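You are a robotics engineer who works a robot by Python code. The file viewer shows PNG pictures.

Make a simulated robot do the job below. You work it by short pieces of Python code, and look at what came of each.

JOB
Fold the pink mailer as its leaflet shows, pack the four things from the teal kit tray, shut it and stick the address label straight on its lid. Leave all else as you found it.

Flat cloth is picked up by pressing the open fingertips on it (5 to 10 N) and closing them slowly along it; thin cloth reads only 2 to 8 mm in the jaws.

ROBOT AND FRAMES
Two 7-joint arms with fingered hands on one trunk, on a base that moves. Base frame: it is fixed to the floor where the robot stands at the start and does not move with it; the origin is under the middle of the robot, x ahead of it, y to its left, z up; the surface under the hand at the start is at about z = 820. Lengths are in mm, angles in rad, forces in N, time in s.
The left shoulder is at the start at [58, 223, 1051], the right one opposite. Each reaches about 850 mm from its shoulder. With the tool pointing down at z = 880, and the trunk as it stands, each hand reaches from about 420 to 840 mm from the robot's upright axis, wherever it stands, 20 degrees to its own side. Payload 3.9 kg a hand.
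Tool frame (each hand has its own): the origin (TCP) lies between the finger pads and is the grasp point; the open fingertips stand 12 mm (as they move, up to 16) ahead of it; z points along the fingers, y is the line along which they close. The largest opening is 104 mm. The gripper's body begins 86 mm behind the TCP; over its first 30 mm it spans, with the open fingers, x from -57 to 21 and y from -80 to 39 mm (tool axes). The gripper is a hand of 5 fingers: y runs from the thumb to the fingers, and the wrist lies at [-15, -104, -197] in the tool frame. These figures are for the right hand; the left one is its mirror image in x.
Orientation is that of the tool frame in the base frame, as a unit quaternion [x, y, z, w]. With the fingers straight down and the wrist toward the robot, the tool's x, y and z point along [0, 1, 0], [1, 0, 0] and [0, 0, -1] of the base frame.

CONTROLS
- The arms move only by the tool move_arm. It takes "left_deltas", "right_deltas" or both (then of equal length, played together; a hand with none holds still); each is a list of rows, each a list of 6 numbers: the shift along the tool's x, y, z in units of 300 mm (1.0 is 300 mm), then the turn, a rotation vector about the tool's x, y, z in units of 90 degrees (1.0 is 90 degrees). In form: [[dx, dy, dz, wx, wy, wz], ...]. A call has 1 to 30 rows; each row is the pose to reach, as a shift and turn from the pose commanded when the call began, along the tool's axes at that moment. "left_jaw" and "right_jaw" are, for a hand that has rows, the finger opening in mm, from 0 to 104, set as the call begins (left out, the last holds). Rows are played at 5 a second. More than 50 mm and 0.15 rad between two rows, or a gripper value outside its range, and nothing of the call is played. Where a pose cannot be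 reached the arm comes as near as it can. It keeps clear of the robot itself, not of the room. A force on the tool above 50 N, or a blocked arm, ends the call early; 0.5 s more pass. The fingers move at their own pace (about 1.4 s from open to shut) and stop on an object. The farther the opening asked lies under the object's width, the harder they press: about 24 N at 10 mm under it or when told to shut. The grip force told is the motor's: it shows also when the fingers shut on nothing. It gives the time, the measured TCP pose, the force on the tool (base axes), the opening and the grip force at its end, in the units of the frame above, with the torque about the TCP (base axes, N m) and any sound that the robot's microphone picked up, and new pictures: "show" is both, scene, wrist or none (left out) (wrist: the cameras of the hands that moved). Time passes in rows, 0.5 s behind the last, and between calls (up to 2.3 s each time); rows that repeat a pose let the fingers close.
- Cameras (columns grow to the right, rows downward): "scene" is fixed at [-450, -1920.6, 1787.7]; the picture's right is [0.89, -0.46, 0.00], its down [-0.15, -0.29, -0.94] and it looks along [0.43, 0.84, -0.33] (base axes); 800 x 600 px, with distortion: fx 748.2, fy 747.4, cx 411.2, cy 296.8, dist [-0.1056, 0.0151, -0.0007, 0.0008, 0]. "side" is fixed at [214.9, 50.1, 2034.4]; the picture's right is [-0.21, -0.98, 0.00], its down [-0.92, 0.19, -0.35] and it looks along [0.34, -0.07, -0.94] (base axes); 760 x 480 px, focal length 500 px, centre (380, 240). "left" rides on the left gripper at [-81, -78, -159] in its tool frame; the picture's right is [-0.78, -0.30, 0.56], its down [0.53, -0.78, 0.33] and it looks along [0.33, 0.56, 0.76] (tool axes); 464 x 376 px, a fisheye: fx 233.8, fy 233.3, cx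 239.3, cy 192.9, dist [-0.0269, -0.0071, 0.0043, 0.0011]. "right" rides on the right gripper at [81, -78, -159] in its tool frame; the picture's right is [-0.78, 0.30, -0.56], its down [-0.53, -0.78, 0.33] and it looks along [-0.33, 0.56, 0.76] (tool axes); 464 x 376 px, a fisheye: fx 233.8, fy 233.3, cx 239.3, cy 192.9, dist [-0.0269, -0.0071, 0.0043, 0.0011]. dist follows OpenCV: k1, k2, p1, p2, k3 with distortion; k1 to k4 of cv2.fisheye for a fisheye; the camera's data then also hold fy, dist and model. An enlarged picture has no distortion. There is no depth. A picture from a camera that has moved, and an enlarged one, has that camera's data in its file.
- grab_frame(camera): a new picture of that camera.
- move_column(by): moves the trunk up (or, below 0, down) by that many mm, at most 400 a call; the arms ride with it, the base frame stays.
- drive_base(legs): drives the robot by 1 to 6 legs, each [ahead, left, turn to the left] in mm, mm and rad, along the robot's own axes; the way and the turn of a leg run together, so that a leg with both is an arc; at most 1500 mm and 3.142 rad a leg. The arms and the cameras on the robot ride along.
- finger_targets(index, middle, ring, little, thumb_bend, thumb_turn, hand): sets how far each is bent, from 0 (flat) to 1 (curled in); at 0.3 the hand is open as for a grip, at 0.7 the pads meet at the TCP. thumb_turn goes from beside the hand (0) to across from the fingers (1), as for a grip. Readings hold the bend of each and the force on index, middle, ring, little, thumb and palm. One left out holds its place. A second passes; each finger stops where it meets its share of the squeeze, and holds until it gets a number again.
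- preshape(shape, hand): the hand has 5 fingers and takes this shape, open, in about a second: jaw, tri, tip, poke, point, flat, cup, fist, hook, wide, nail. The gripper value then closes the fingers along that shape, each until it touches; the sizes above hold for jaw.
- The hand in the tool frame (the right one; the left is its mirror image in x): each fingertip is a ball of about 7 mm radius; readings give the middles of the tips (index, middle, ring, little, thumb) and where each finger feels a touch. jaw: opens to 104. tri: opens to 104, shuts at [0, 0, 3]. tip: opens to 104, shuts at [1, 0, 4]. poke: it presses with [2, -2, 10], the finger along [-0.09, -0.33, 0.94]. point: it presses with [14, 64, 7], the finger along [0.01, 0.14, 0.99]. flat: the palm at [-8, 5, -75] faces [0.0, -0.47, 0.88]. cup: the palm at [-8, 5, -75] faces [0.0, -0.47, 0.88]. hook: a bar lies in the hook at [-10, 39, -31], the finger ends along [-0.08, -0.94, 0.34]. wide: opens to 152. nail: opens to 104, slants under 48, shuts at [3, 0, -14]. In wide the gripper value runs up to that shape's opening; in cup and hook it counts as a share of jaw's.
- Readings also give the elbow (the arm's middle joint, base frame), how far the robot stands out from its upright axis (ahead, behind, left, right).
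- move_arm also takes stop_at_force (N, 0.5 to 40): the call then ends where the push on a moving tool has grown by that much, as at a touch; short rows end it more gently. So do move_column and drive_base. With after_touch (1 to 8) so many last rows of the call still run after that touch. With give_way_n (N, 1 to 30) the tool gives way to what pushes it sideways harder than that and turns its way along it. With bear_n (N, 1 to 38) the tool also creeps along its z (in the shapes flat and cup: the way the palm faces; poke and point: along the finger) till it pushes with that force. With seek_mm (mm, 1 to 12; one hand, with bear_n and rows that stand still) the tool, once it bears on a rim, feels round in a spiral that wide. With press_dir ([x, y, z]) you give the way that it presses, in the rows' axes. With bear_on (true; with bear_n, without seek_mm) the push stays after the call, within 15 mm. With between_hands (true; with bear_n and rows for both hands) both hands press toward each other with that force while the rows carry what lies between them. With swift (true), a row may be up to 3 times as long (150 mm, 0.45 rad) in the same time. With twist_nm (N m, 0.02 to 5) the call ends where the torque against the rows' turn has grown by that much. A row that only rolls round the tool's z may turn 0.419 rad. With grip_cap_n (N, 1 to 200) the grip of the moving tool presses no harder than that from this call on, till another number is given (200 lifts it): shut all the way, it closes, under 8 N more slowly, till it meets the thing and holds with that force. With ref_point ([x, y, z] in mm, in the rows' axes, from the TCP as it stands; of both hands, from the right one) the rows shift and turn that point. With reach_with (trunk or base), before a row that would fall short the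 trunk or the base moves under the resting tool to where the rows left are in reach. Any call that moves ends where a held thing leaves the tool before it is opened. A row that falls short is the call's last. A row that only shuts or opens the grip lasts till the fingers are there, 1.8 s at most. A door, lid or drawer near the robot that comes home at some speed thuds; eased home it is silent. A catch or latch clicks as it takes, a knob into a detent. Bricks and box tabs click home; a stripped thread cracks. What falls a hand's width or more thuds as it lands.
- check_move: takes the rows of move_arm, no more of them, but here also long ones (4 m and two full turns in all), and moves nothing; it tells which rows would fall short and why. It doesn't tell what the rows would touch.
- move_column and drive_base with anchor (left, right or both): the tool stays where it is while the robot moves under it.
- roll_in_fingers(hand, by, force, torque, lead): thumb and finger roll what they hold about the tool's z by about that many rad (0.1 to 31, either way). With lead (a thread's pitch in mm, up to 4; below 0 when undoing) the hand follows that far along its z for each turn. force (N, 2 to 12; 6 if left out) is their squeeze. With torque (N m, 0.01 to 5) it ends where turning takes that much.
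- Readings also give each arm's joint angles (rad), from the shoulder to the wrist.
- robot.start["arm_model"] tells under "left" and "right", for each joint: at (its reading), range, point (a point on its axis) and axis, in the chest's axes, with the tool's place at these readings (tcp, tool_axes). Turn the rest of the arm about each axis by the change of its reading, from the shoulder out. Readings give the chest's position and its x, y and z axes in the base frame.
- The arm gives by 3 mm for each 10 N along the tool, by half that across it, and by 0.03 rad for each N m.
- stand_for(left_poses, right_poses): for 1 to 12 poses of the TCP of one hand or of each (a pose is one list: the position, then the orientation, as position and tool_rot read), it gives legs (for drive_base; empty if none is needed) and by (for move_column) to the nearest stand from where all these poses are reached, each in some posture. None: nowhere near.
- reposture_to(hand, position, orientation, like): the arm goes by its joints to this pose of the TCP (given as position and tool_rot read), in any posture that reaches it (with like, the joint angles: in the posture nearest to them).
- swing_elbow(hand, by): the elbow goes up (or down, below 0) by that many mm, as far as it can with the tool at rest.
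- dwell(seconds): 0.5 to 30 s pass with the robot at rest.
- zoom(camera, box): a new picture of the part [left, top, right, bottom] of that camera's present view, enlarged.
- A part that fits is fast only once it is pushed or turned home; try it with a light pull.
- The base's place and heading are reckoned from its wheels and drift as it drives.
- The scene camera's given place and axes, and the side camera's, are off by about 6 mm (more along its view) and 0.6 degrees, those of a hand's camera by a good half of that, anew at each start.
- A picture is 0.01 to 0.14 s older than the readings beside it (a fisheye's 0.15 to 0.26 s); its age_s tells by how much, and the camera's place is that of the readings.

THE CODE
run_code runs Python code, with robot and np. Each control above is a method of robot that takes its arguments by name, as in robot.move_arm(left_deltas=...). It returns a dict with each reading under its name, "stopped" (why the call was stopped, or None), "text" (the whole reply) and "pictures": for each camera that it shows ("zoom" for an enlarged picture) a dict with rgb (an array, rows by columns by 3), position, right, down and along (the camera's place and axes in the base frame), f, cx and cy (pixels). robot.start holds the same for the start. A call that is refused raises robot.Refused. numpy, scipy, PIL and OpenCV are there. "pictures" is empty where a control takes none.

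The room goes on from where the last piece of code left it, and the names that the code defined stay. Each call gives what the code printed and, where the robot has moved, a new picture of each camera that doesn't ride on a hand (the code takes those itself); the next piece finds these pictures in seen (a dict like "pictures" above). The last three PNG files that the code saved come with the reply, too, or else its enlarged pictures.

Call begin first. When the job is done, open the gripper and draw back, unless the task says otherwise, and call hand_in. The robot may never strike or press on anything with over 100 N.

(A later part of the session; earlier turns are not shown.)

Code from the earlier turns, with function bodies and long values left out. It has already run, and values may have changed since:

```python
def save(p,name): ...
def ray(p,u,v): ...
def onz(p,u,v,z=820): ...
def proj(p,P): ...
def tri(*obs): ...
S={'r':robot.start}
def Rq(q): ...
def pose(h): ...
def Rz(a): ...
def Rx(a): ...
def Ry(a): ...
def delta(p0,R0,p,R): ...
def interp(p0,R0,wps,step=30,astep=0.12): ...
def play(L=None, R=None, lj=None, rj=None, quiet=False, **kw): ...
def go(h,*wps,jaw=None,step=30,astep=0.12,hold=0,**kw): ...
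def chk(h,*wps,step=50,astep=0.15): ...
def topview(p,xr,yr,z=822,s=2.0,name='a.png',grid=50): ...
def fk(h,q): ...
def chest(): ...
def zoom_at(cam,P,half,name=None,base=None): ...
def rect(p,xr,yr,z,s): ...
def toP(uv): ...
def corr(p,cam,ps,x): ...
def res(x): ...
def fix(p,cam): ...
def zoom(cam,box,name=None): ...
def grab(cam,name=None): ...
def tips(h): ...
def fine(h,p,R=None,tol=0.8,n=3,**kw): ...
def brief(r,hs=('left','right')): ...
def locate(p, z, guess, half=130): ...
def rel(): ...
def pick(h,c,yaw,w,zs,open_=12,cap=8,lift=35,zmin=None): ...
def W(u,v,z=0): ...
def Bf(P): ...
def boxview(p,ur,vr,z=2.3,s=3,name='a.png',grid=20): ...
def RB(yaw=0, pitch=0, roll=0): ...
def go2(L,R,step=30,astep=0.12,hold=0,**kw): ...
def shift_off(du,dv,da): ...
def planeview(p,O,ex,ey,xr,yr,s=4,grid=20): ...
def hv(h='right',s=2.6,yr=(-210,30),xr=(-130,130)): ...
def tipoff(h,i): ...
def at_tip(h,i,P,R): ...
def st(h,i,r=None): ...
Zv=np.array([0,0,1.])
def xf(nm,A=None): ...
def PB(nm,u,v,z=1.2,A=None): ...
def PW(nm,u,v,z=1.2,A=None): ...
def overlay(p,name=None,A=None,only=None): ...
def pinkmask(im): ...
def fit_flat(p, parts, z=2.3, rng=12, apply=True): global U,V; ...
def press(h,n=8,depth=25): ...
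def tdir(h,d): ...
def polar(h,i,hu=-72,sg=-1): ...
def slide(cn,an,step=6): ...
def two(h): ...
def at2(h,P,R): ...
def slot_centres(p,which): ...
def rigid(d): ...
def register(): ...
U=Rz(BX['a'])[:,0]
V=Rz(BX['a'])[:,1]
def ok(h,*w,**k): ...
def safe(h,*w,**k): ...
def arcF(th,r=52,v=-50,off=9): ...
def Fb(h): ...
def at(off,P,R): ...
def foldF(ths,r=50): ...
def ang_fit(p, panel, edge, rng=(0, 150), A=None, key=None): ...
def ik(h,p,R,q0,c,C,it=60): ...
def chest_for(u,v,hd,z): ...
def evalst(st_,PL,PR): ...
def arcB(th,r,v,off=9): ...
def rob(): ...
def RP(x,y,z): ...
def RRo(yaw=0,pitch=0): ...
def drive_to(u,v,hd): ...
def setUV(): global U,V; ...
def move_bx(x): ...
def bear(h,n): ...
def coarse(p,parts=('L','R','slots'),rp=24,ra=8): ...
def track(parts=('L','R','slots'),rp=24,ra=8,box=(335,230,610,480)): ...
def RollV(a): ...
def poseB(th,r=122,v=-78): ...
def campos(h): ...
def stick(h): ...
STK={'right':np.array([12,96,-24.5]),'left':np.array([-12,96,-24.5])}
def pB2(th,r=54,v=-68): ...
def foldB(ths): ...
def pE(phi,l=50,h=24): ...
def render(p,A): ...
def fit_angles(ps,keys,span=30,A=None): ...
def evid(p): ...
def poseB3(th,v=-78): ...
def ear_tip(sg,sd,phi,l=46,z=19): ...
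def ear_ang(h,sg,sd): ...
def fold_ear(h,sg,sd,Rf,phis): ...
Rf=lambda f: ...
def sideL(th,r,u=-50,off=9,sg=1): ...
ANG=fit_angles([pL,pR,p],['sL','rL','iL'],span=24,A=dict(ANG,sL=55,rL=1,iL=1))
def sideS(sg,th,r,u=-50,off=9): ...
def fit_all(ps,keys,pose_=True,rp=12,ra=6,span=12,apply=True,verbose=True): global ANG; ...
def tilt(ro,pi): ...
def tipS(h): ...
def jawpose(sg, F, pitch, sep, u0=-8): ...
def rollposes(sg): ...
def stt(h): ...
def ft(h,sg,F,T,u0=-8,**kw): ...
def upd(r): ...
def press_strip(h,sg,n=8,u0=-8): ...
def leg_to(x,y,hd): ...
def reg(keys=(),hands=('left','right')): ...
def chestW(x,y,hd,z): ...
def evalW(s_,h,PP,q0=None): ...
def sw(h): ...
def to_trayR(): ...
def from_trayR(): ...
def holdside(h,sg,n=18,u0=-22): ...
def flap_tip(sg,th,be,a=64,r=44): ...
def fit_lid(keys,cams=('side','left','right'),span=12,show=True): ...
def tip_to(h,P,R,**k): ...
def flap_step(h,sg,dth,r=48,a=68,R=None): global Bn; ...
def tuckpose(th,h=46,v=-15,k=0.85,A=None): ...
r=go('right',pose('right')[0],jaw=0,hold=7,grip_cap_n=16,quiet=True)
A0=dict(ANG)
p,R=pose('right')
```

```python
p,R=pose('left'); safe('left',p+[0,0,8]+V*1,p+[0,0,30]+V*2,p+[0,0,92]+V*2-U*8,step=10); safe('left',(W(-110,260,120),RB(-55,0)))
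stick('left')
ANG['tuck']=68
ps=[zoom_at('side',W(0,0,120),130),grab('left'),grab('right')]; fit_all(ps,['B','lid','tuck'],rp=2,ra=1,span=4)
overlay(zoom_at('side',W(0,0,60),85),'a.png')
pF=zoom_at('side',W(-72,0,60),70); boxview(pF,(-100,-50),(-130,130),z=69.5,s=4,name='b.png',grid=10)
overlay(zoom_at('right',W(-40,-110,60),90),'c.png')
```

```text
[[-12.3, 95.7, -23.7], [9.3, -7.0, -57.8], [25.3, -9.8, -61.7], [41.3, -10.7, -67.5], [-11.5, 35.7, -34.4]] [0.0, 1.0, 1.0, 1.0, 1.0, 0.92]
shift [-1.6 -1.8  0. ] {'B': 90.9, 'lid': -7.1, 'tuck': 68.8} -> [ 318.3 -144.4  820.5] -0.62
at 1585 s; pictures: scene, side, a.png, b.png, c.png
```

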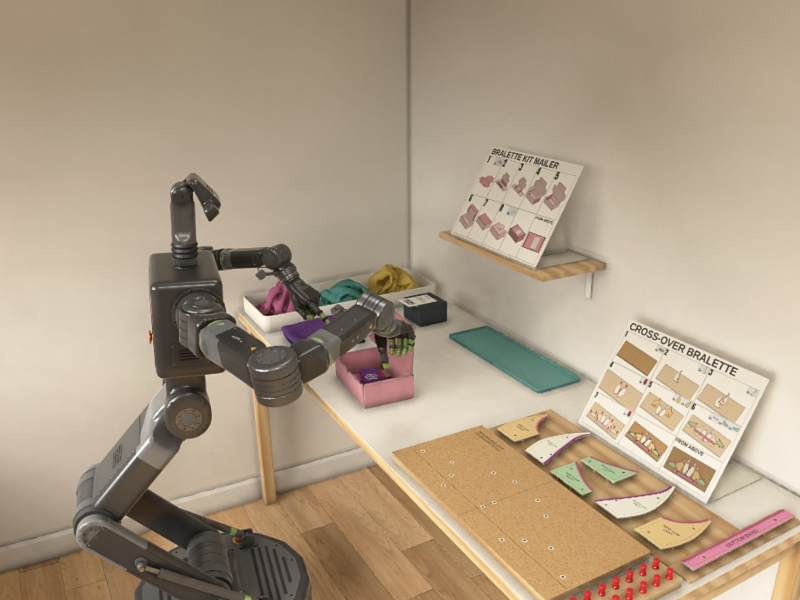

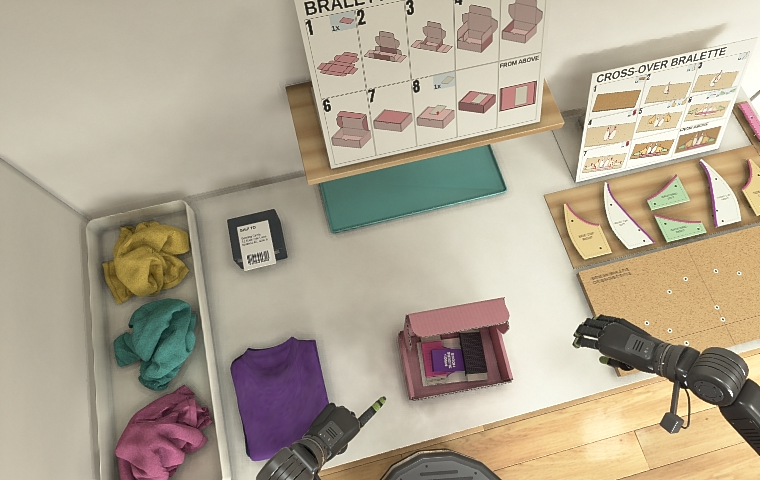

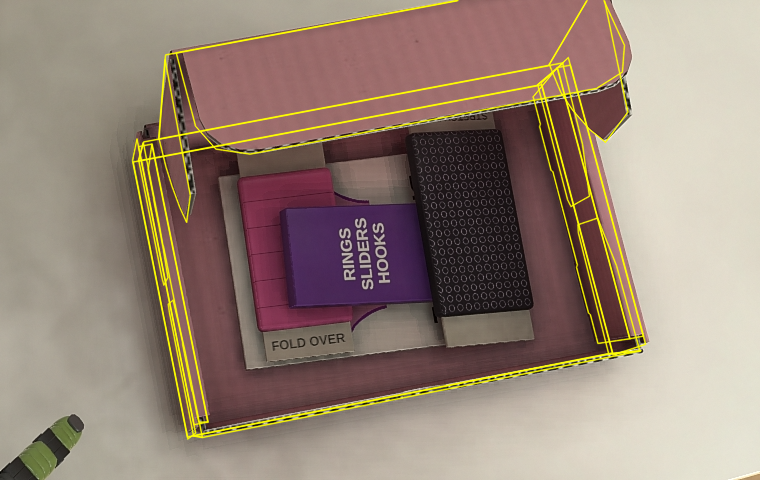

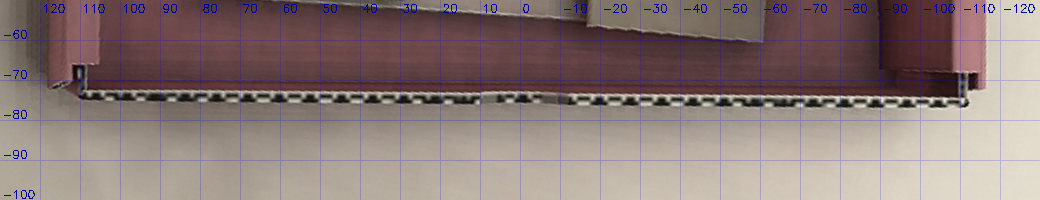

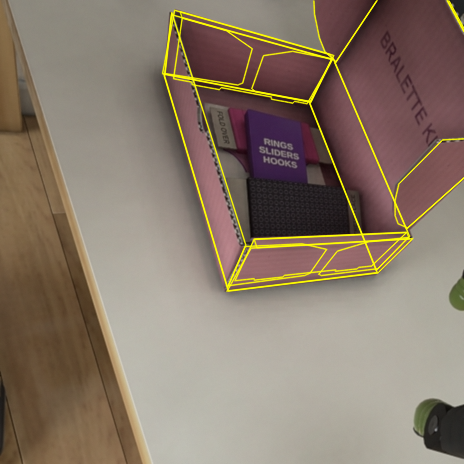

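```python
move_bx([2.1,-0.7,-0.45]); ANG.update(F=86,B=87,lid=-2.5)
fit_lid(['lid','tuck'],span=4,show=False); print(PB('lid',280,0),PB('tuck',342,0))
v0=62
def lidpose(F,pit,sep,v=None):
    t=np.radians(pit); y=np.array([np.cos(t),np.sin(t)]); z=np.array([np.sin(t),-np.cos(t)]); c=np.array(F,float)-y*sep/2-z*3
    return (W(c[0],v0 if v is None else v,c[1]),RB(0,pit))
def lidF(al,a=118,hu=71,off=9.2):
    t=np.radians(al); return np.array([hu-a*np.cos(t)+off*np.sin(t),69.2+a*np.sin(t)+off*np.cos(t)])
Rs=RB(-55,0)
safe('left',at(STK['left'],W(-110,75,50),Rs),at(STK['left'],W(-100,62,18),Rs))
tip_to('left',W(-83,60,18),Rs,step=3,stop_at_force=1.5)
chk('right',(W(-20,-100,300),RB(10,0)),lidpose((108,300),0,115),lidpose((108,188),0,115),lidpose(lidF(65),0,115),lidpose(lidF(35),14,100),lidpose(lidF(34),33,53),lidpose(lidF(15),15,53),lidpose(lidF(0),10,70))
```

```text
shift [0. 0. 0.] {'lid': -0.2, 'tuck': 67.1} -> [ 320.4 -145.1  820.5] -1.07
[ 83.374   0.    208.889] [ 27.696   0.    236.165]
[-81.5  60.8  19.5] F [-0.6 -0.2 -0.2] ff 0.5 
23 rows: every row is in reach
right fingertips at the last pose, as now bent (base frame): [[269.0, -78.0, 897.0], [268.0, -94.0, 897.0], [267.0, -110.0, 901.0], [267.0, -125.0, 913.0], [210.0, -81.0, 888.0]]
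at 1589 s; pictures: scene, side, 2107_zoom.png
```

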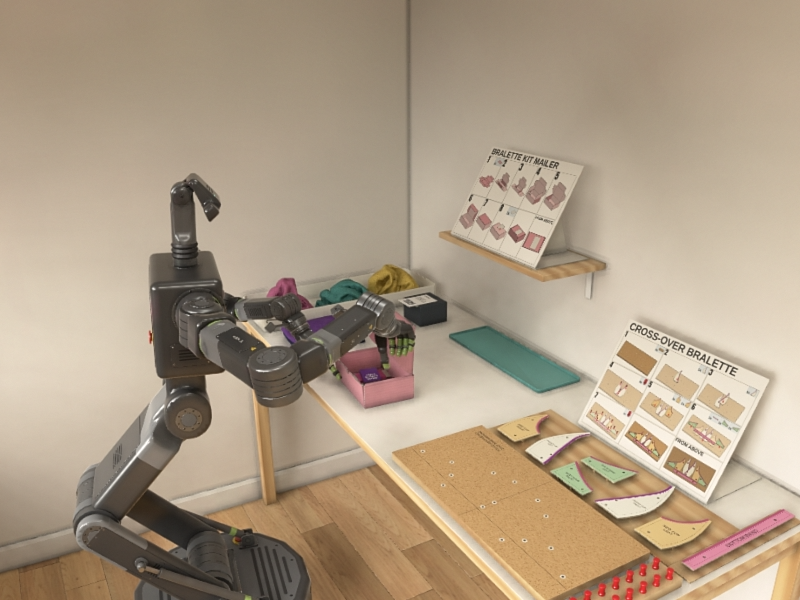

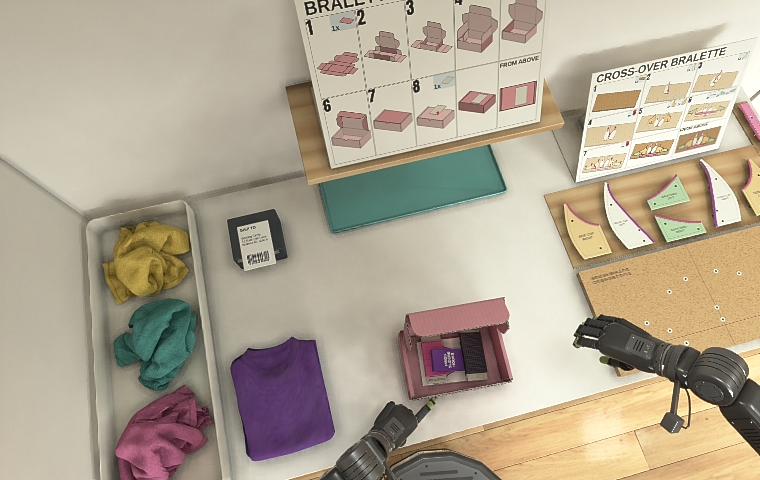

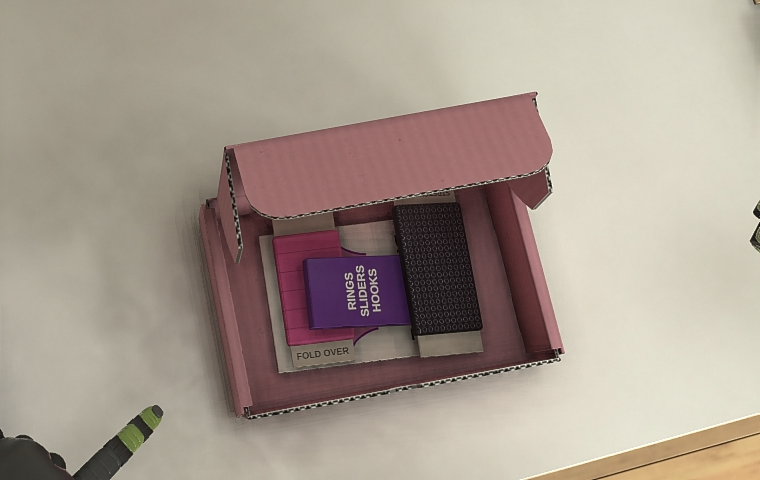

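```python
safe('right',(W(-40,-200,290),RB(25,0)),(W(20,-60,305),RB(5,0)),lidpose((106,300),0,115),jaw=100)
r=go('right',lidpose((104,188),0,115),step=8,stop_at_force=2,quiet=True); stt('right')
for al in (88,78,70,64):
    safe('right',lidpose(lidF(al,hu=73),0,115),step=5); stt('right'); print('   stop',S['r']['left_finger forces'][0])
ANG.update(B=90,lid=26); ps=fit_lid(['lid','B'],cams=('scene','side','left'),span=6,show=False)
overlay(zoom_at('scene',W(0,0,100),75),'a.png'); zoom_at('side',W(20,0,80),85,'b.png'); overlay(ps[2],'c.png')
```

```text
F [100.7  45.8 191.2] T [-12.3  60.6 193.4] w 97.5 force [0.1 0.8 0.3] ff [0.2, 0.0, 0.0, 0.0, 0.1, 0.0]  
F [ 75.8  49.  186.1] T [-37.4  62.8 188.1] w 97.5 force [ 1.7 -0.3  0.4] ff [1.3, 0.1, 0.1, 0.1, 0.0, 0.2]  
   stop 0.1
F [ 55.9  48.6 185.7] T [-57.2  63.2 188.4] w 97.5 force [0.4 0.1 1.6] ff [1.2, 0.1, 0.0, 0.0, 0.0, 0.1]  
   stop 1.5
F [ 41.5  50.6 182.6] T [-72.6  64.3 185.6] w 98.3 force [1.4 0.  0.8] ff [1.4, 0.3, 0.1, 0.0, 0.0, 0.0]  
   stop 2.4
F [ 30.3  51.2 178.3] T [-85.7  63.  180.5] w 101.9 force [1.9 0.  1.4] ff [1.5, 0.6, 0.0, 0.0, 0.1, 0.0]  
   stop 2.2
shift [0. 0. 0.] {'lid': 22.4, 'B': 90.0} -> [ 320.4 -145.1  820.5] -1.07
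at 1603 s; pictures: scene, side, a.png, b.png, c.png
```

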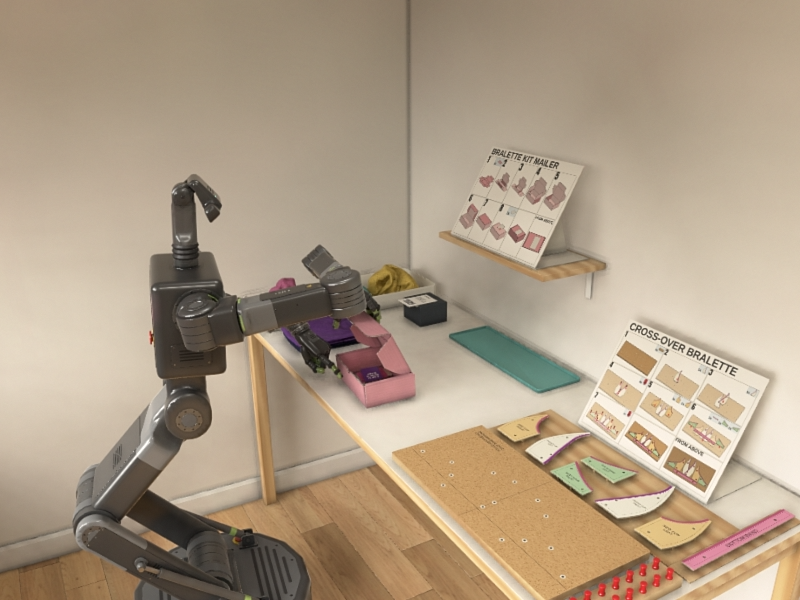

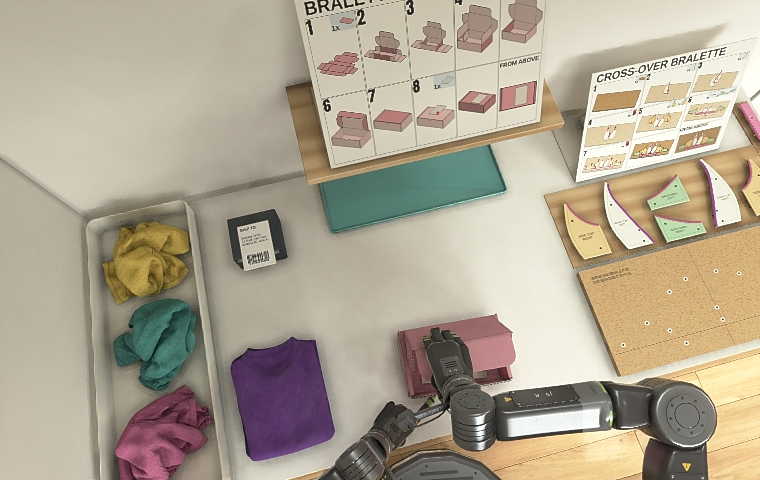

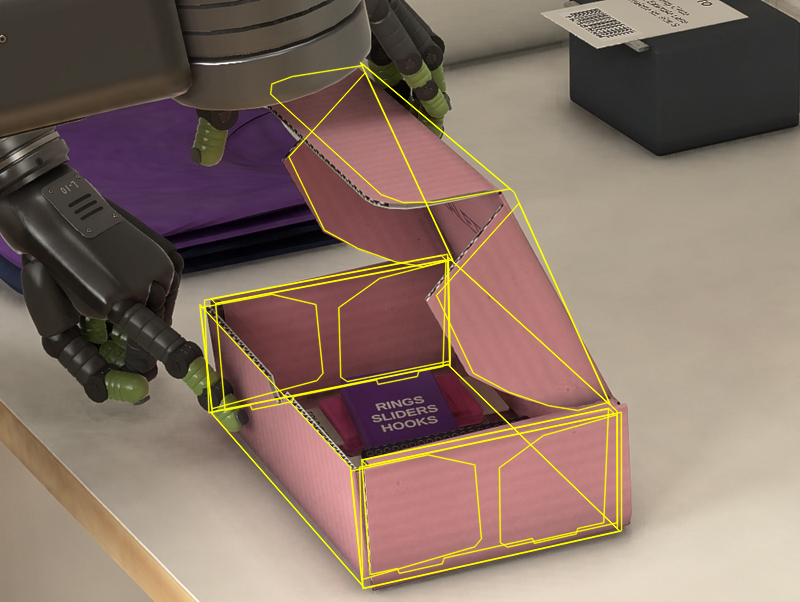

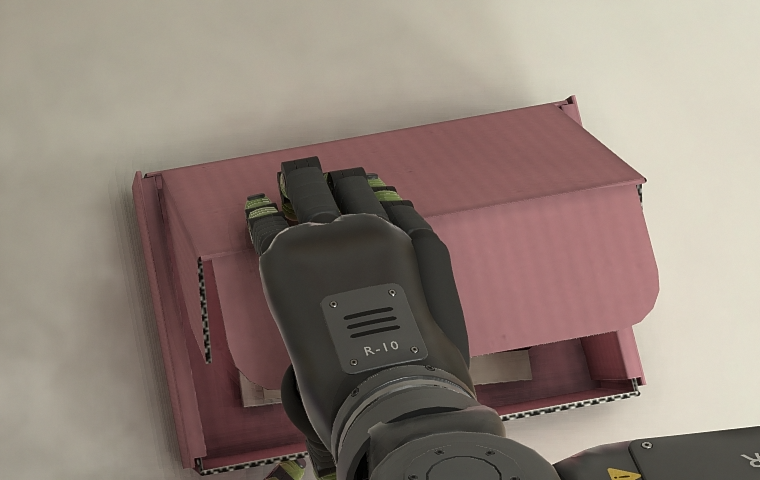

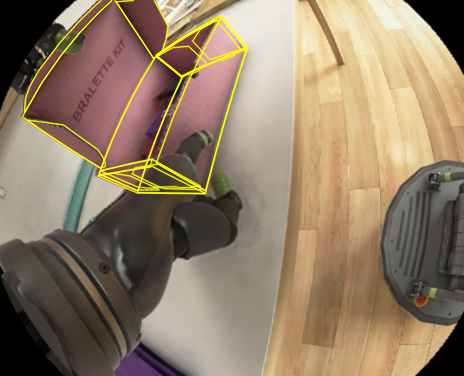

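```python
for al,pit in ((58,2),(52,5),(46,8),(41,11),(37,13)):
    safe('right',lidpose(lidF(al,hu=73),pit,115),step=4); stt('right'); print('   stop',S['r']['left_finger forces'][0])
    if np.linalg.norm(Fb('right'))>4.5: break
ANG.update(B=92,lid=88-al-2); ps=[zoom_at('scene',W(0,0,90),90),zoom_at('side',W(0,0,90),110),grab('left')]; fit_all(ps,['lid','tuck'],rp=3,ra=1.5,span=5)
overlay(zoom_at('scene',W(0,0,90),70),'a.png'); overlay(zoom_at('side',W(0,0,80),85),'b.png'); overlay(ps[2],'c.png')
```

```text
F [ 17.3  50.7 173.7] T [-98.6  63.4 170.5] w 101.9 force [2.2 0.1 1.7] ff [0.4, 1.9, 0.0, 0.0, 0.0, 0.0]  
   stop 2.4
F [  8.3  50.2 167.8] T [-108.2   61.3  159. ] w 100.9 force [1.8 0.1 0.3] ff [0.7, 1.5, 0.0, 0.1, 0.0, 0.0]  
   stop 2.3
F [ -0.9  50.7 160.1] T [-115.6   62.5  146.3] w 101.2 force [1.5 0.4 1.2] ff [0.6, 1.6, 0.0, 0.0, 0.1, 0.1]  
   stop 2.3
F [-10.6  53.5 151.6] T [-124.3   64.6  131.1] w 101.3 force [ 1.5 -1.   1.9] ff [0.4, 1.8, 0.0, 0.0, 0.1, 0.1]  
   stop 0.7
F [-14.9  50.  147.6] T [-127.7   62.3  123.1] w 100.4 force [2.5 0.3 1.5] ff [0.5, 1.7, 0.0, 0.0, 0.1, 0.1]  
   stop 2.9
shift [5.9 0.5 2.6] {'lid': 49.0, 'tuck': 57.7} -> [ 326.4 -144.7  820.5] 1.58
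at 1610 s; pictures: scene, side, a.png, b.png, c.png
```

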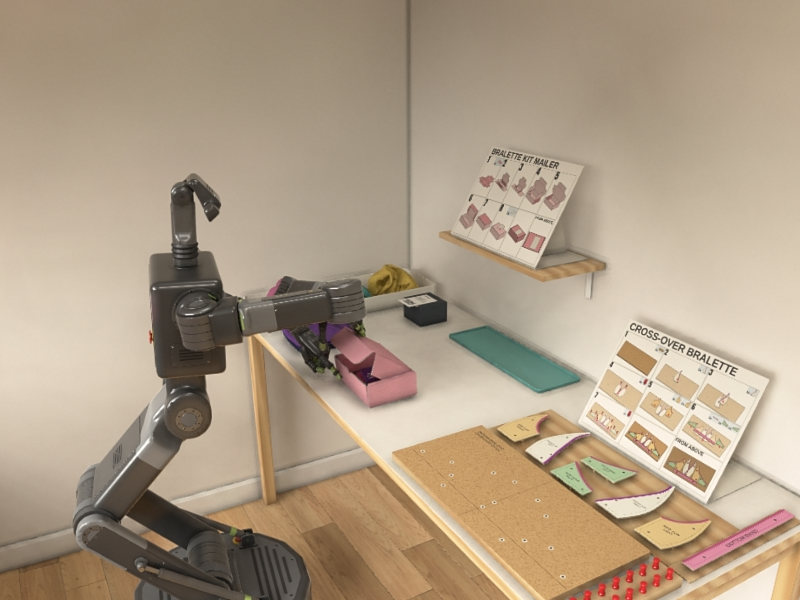

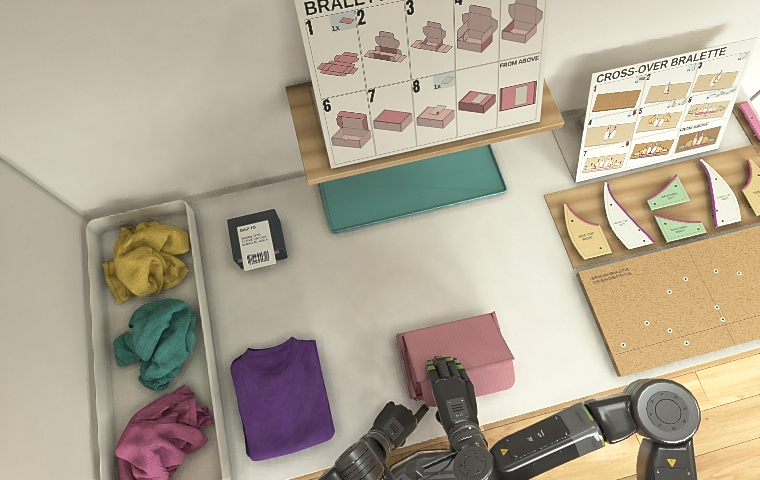

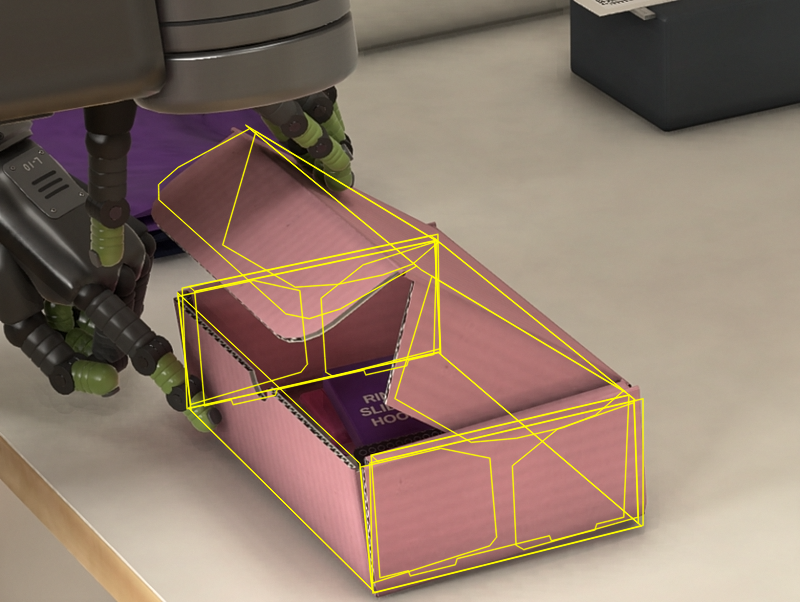

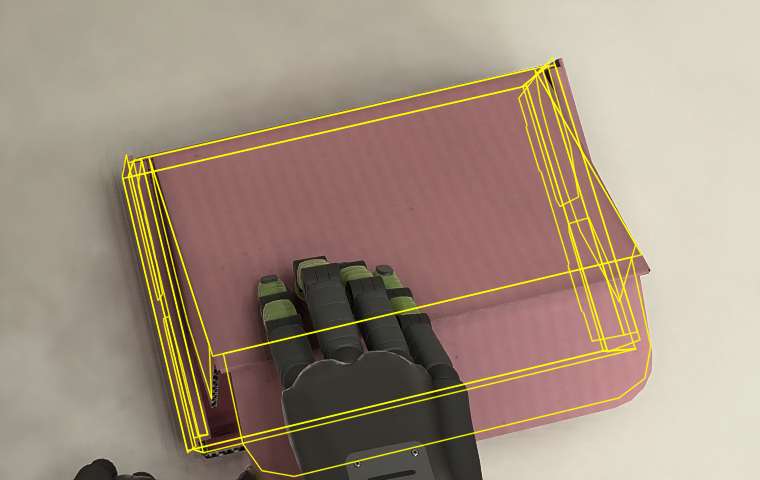

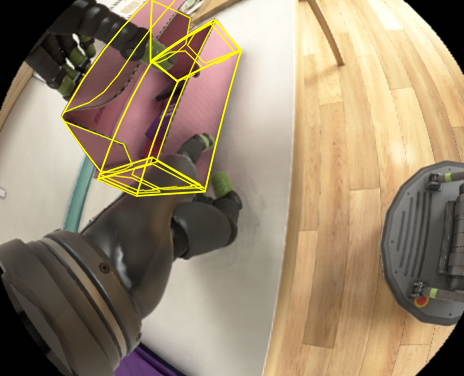

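```python
p,R=pose('right'); safe('right',p+U*4-Zv*2.5,step=2,hold=1); stt('right'); print('   stop',S['r']['left_finger forces'][0])
P=tipS('left'); tip_to('left',W(P[0]-6,P[1],P[2]),Rs,step=2,hold=2); stt('right')
tip_to('left',W(-115,95,30),Rs,step=10)
safe('left',at(STK['left'],W(-80,170,60),RB(-70,0)),at(STK['left'],W(40,175,75),RB(-85,0)))
ANG.update(tuck=67,lid=50); ps=[zoom_at('scene',W(0,0,90),90),zoom_at('side',W(0,0,90),110),grab('left')]; fit_all(ps,['B','lid','tuck'],rp=3,ra=1.5,span=4)
overlay(zoom_at('scene',W(0,0,90),70),'a.png'); overlay(zoom_at('side',W(0,0,80),85),'b.png'); overlay(zoom_at('left',W(0,60,80),110),'c.png'); stt('right')
```

```text
F [-16.   51.6 143.2] T [-128.3   69.1  119.2] w 100.0 force [1.8 0.4 1.5] ff [0.3, 1.6, 0.0, 0.1, 0.0, 0.1]  
   stop 1.9
[-92.8  63.5  21.4] F [0.1 0.  0.2] ff 0.1 
F [-16.   51.6 143.3] T [-128.3   68.8  119.3] w 100.0 force [0.9 0.6 1.6] ff [0.1, 1.5, 0.0, 0.0, 0.1, 0.0]  
[-113.4   96.4   29.7] F [-0.4 -0.1  0.4] ff 0.0 
shift [-2.3  1.2  1.3] {'B': 92.0, 'lid': 49.3, 'tuck': 65.2} -> [ 324.1 -143.6  820.5] 2.83
F [-12.4  50.6 143.2] T [-124.2   70.5  119.2] w 100.3 force [-0.1  0.2  1.5] ff [0.0, 1.2, 0.0, 0.1, 0.0, 0.0]
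at 1617 s; pictures: scene, side, a.png, b.png, c.png
```

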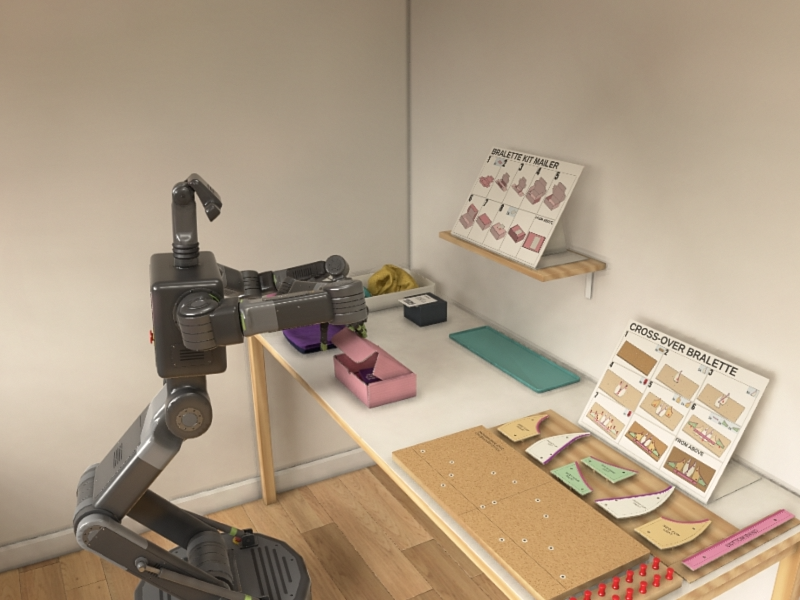

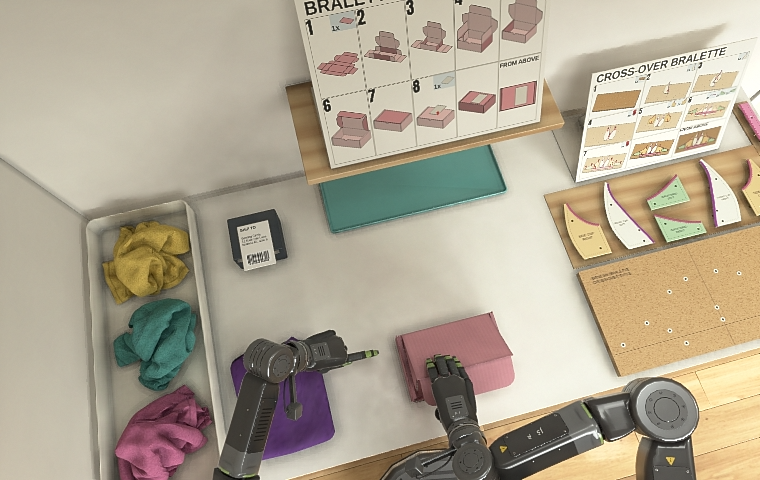

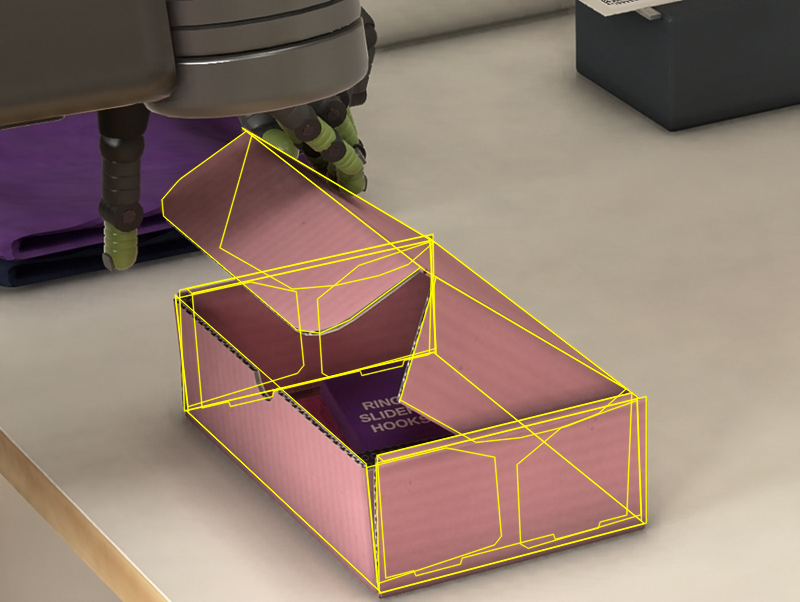

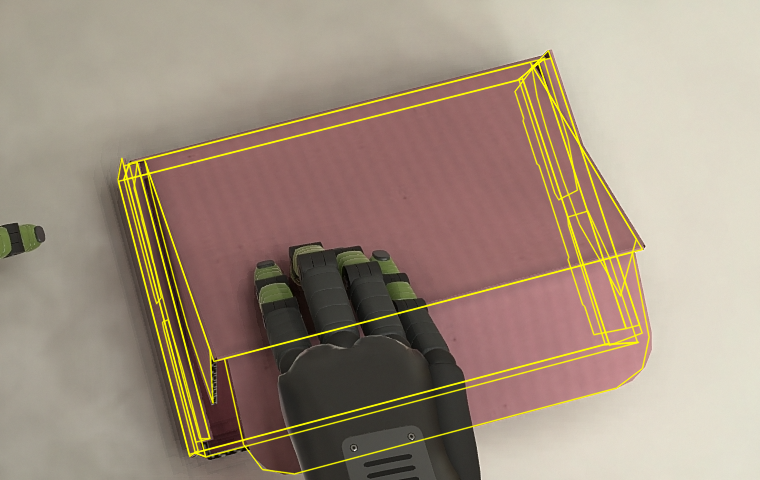

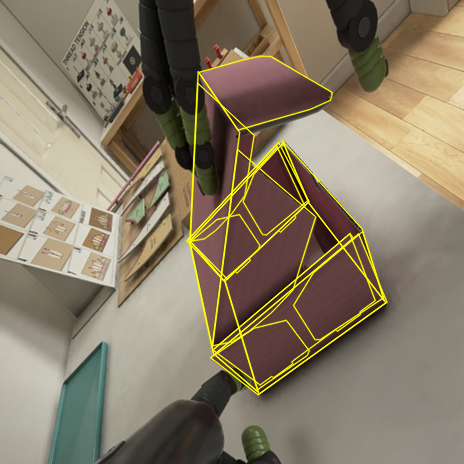

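```python
Rs=RB(-97,0)
safe('left',at(STK['left'],W(100,165,70),Rs),at(STK['left'],W(98,68,38),Rs),step=15)
tip_to('left',W(83,68,38),Rs,step=2,stop_at_force=1.2)
def lt(F,T,**kw):
    F=np.array(F,float);T=np.array(T,float); d=F-T; sep=np.linalg.norm(d); pit=np.degrees(np.arctan2(d[1],d[0])); j=max(0,sep-15)
    kw.setdefault('step',4); kw.setdefault('astep',0.05); kw.setdefault('hold',1)
    r=safe('right',lidpose(F,pit,sep),jaw=(None if abs(j-S['r']['right_width'])<3.2 else float(j)),**kw); stt('right'); return r
def Tk(al,th,h=36,off=8.4): return PB('tuck',280+h,v0,1.2-off,dict(ANG,lid=180-ANG['B']-al,tuck=th))[[0,2]]
def Fl(al,a=110,off=9.0): return PB('lid',140+a,v0,1.2-off,dict(ANG,lid=180-ANG['B']-al))[[0,2]]
print(Fl(38.7),Tk(38.7,65),Tk(38.7,104))
F0=Fl(38.2); v0=63
for sep,pit in ((108,4),(98,-4),(88,-5),(78,-5),(70,-5)):
    t=np.radians(pit); lt(F0,F0-sep*np.array([np.cos(t),np.sin(t)]))
ps=[zoom_at('scene',W(0,0,90),90),zoom_at('side',W(0,0,90),110),grab('left')]; fit_all(ps,['B','lid','tuck'],rp=2,ra=1,span=4)
overlay(zoom_at('scene',W(0,0,90),70),'a.png'); overlay(zoom_at('side',W(0,0,80),85),'b.png'); overlay(zoom_at('left',W(-30,60,100),90),'c.png')
```

```text
[83.7 67.5 36.4] F [-0.4  0.   0.5] ff 0.0 
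[-10.593 144.959] [-75.629 148.272] [-62.308 127.496]
F [-11.4  51.3 144.4] T [-120.4   62.6  137.2] w 93.2 force [0.  0.  1.1] ff [0.3, 0.9, 0.0, 0.1, 0.0, 0.0]  
F [-11.9  53.8 141.9] T [-103.1   64.4  148.5] w 82.6 force [ 1.4 -0.6  0.9] ff [0.8, 0.0, 0.0, 0.0, 0.0, 0.0]  
F [-13.7  50.3 144.3] T [-90.7  61.4 152.6] w 64.5 force [0.5 0.1 0.7] ff [0.7, 0.3, 0.0, 0.0, 0.9, 0.1]  
F [-12.5  50.9 143. ] T [-87.9  60.8 150.3] w 60.7 force [0.4 0.3 2. ] ff [0.1, 0.0, 0.9, 0.0, 0.8, 0.0]  
F [-11.5  51.5 142.1] T [-77.6  63.  148.6] w 48.4 force [0.2 0.6 1.6] ff [0.8, 0.9, 0.0, 0.0, 1.9, 0.1]  
shift [-6.3  2.5  3.3] {'B': 93.1, 'lid': 45.0, 'tuck': 74.4} -> [ 317.7 -141.4  820.5] 6.12
at 1629 s; pictures: scene, side, a.png, b.png, c.png
```

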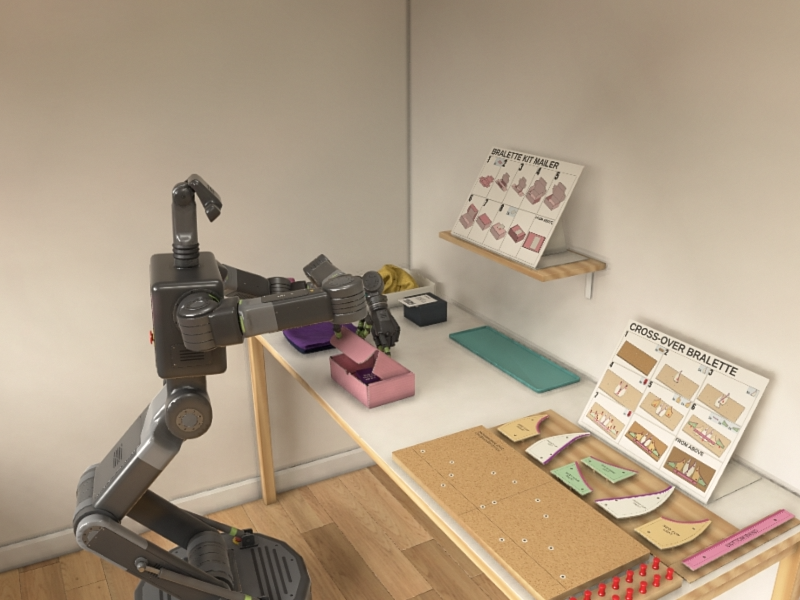

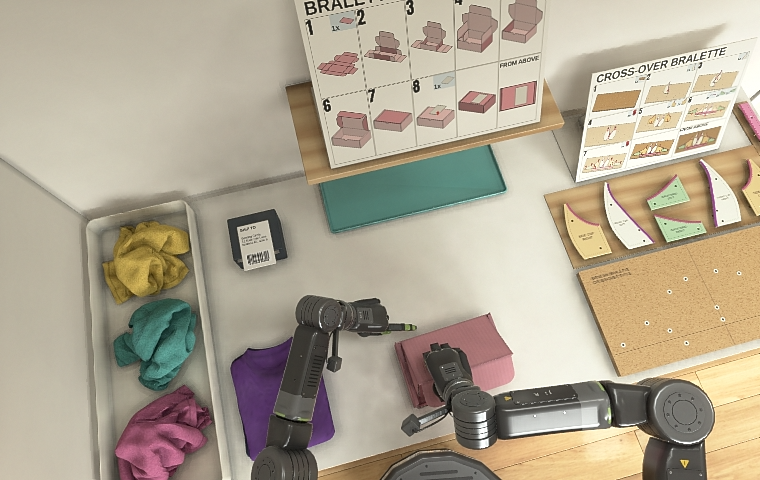

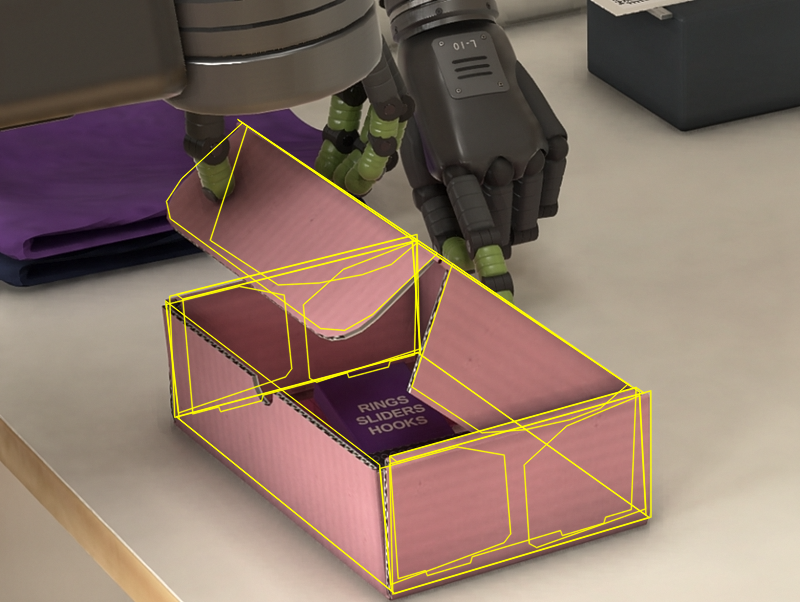

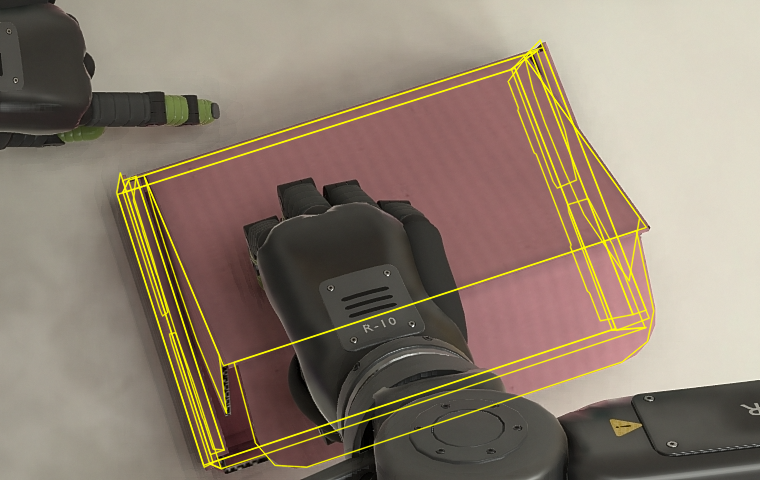

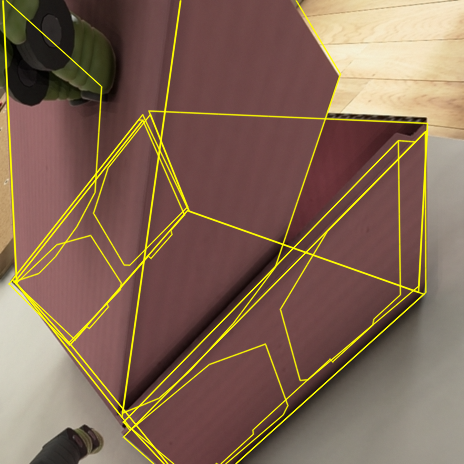

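```python
Rs=RB(-97,0); print(tipS('left'),np.round(Bf(tips('right'))[[0,1,4]],1))
tip_to('left',W(81,66,38),Rs,step=2,stop_at_force=1.0)
v0=float(Bf(tips('right')[4])[1]); print(v0)
for al,th in ((40,82),(39,90),(38,97)):
    print(Fl(al,a=106),Tk(al,th)); lt(Fl(al,a=106),Tk(al,th)); print('   stop',S['r']['left_finger forces'][0])
ANG.update(tuck=96,lid=180-ANG['B']-38)
ps=[zoom_at('scene',W(0,0,90),90),zoom_at('side',W(0,0,90),110),grab('left')]; fit_all(ps,['B','lid','tuck'],rp=2,ra=1,span=5)
overlay(zoom_at('scene',W(0,0,90),70),'a.png'); overlay(zoom_at('side',W(0,0,80),85),'b.png'); overlay(grab('right'),'c.png')
```

```text
[93.045 58.38  37.309] [[ -4.3  65.8 142.8]
 [ -2.4  49.2 142.1]
 [-67.8  64.5 148.6]]
[80.  65.9 38.3] F [-0.7 -0.2  1.3] ff 0.0 
64.58635393548502
[ -7.093 144.13 ] [-71.297 141.244]
Traceback (most recent call last):
  File "code178", line 6, in <module>
    print(Fl(al,a=106),Tk(al,th)); lt(Fl(al,a=106),Tk(al,th)); print('   stop',S['r']['left_finger forces'][0])
                                   ~~^^^^^^^^^^^^^^^^^^^^^^^^
  File "code177", line 8, in lt
    r=safe('right',lidpose(F,pit,sep),jaw=(None if abs(j-S['r']['right_width'])<3.2 else float(j)),**kw); stt('right'); return r
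  File "code52", line 10, in safe
    if r['stopped'] and 'stop_at_force' not in k: raise RuntimeError(r['stopped'])
                                                  ^^^^^^^^^^^^^^^^^^^^^^^^^^^^^^^^
RuntimeError: stopped in row 3 (right hand): the held thing left the tool; the commanded pose is now the measured one
at 1633 s; pictures: scene, side
```

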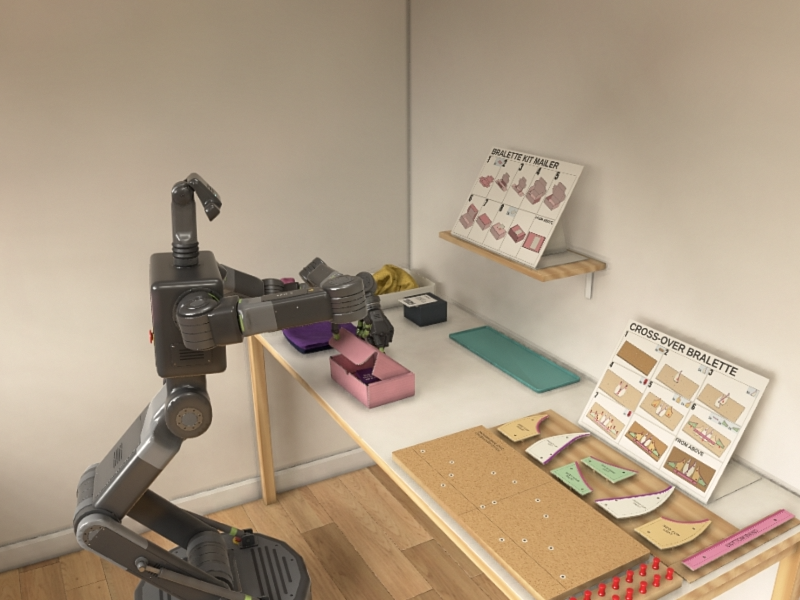

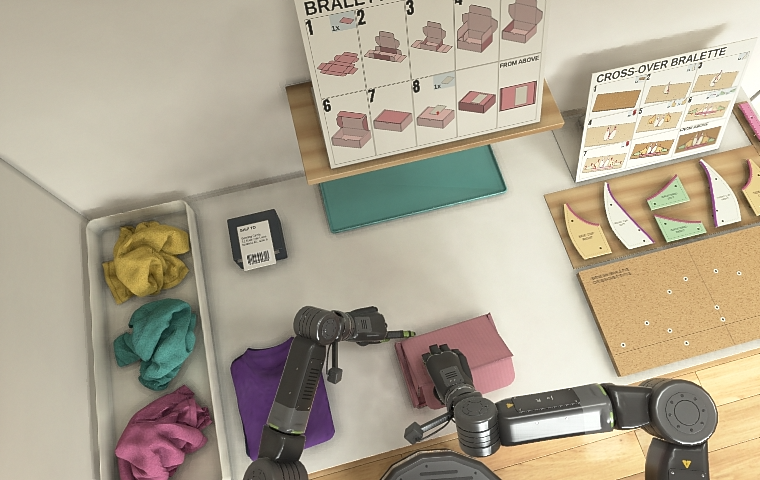

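```python
stt('right')
def look3(keys=('B','lid','tuck'),**k):
    k.setdefault('rp',2);k.setdefault('ra',1);k.setdefault('span',5)
    ps=[zoom_at('scene',W(0,0,90),90),zoom_at('side',W(0,0,90),110),grab('left')]; fit_all(ps,list(keys),**k)
    overlay(zoom_at('scene',W(0,0,90),70),'a.png'); overlay(zoom_at('side',W(0,0,80),85),'b.png'); overlay(zoom_at('right',W(-65,40,100),110),'c.png')
    print('alpha',180-ANG['B']-ANG['lid'],'tuck tip',np.round(PB('tuck',342,0),1))
look3()
```

```text
F [ -4.4  52.9 144.8] T [-74.9  65.3 147.3] w 54.5 force [-0.6 -0.1  0. ] ff [0.0, 0.0, 0.0, 0.0, 0.7, 0.1] stopped in row 3 (right hand): the held thing left the tool; the commanded pose is now the measured one ['stopped in row 3 (right hand): the held thing left the tool; the commanded pose is now the measured one']
shift [-0.8 -0.4 -0.2] {'B': 91.8, 'lid': 48.9, 'tuck': 69.9} -> [ 316.9 -141.9  820.5] 5.96
alpha 39.300000000000004 tuck tip [-91.8   0.  126.3]
at 1633 s; pictures: a.png, b.png, c.png
```

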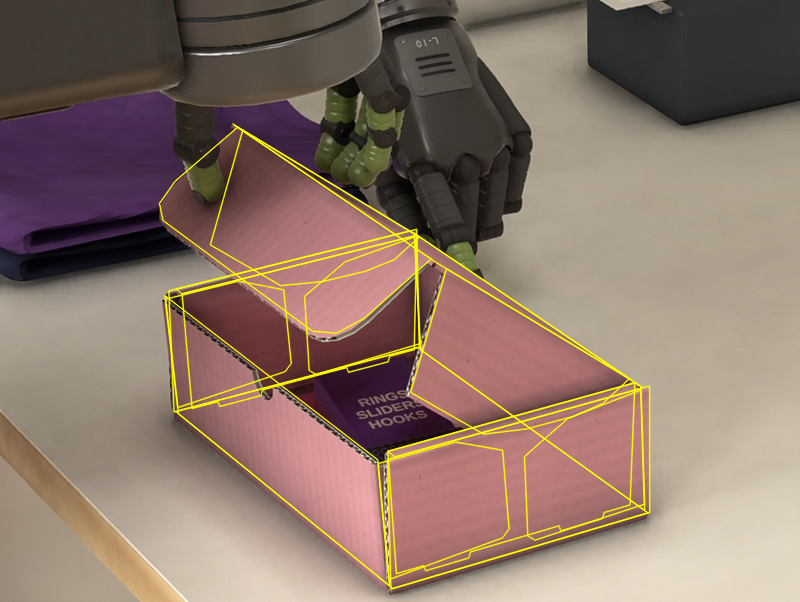

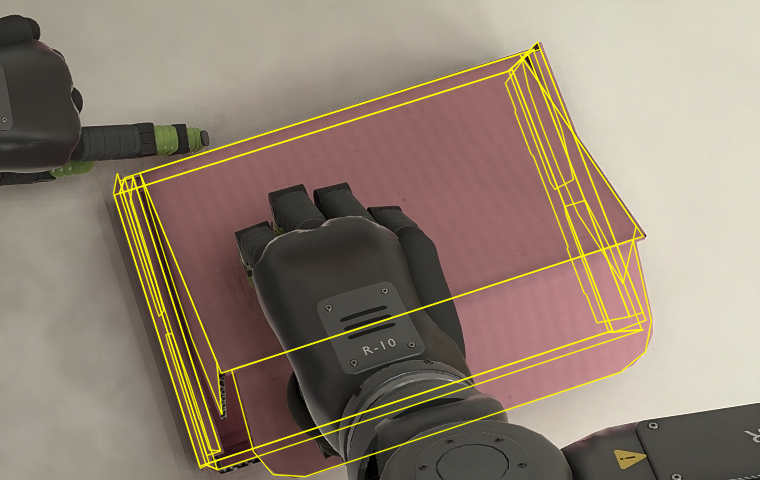

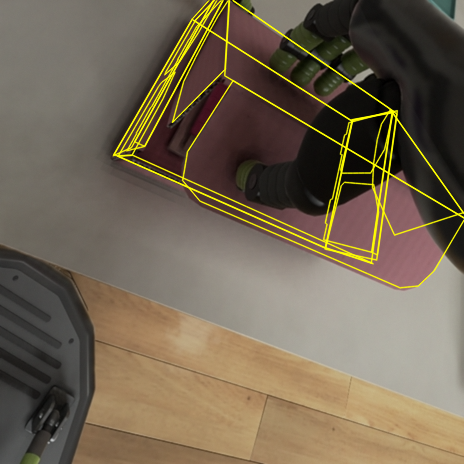

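```python
SEP=70
def corner(al,th,h=37,sep=None,**kw):
    sep=sep or SEP; T=Tk(al,th,h); aa=np.arange(40,135,0.5); F=min((Fl(al,a) for a in aa),key=lambda F:abs(np.linalg.norm(F-T)-sep)+(1e3 if F[0]<T[0] else 0))
    d=F-T; pit=np.degrees(np.arctan2(d[1],d[0])); w=lidpose(F,pit,sep); ok('right',w)
    kw.setdefault('step',3); kw.setdefault('astep',0.04); kw.setdefault('hold',1)
    for k in range(3):
        r=go('right',w,quiet=True,**kw)
        if not (r['stopped'] and 'held thing' in r['stopped']): break
    print((al,th),'pit',round(pit,1),end=' '); stt('right'); print('      stop',S['r']['left_finger forces'][0]); return r
for al,th in ((39,79),(39,86),(38,93),(37,99)):
    corner(al,th)
ANG.update(tuck=98,lid=180-ANG['B']-37); look3()
```

```text
(39, 79) pit -0.4 F [ -5.6  55.3 138.1] T [-76.4  65.6 139.6] w 57.5 force [-1.6 -0.1  1.7] ff [0.0, 0.0, 0.1, 0.0, 1.9, 0.0]  
      stop 0.0
(39, 86) pit 1.3 F [ -0.3  52.5 137.2] T [-69.6  63.9 135.8] w 54.4 force [-1.   1.2  1.8] ff [0.0, 0.0, 0.0, 0.0, 2.4, 0.0]  
      stop 0.2
(38, 93) pit 3.5 F [  0.9  55.  132.7] T [-68.6  64.6 130. ] w 54.8 force [-2.6  0.1  2.7] ff [0.0, 0.1, 0.1, 0.1, 2.9, 0.1]  
      stop 1.9
(37, 99) pit 5.0 F [  1.7  54.8 129.2] T [-67.8  65.6 124.3] w 54.5 force [-1.9 -0.2  2. ] ff [0.1, 0.0, 0.0, 0.1, 3.2, 0.0]  
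      stop 1.5
shift [ 2.  -1.7 -1.1] {'B': 89.3, 'lid': 57.4, 'tuck': 83.6} -> [ 319.1 -143.4  820.5] 4.86
alpha 33.300000000000004 tuck tip [-83.8   0.   98.4]
at 1637 s; pictures: scene, side, a.png, b.png, c.png
```

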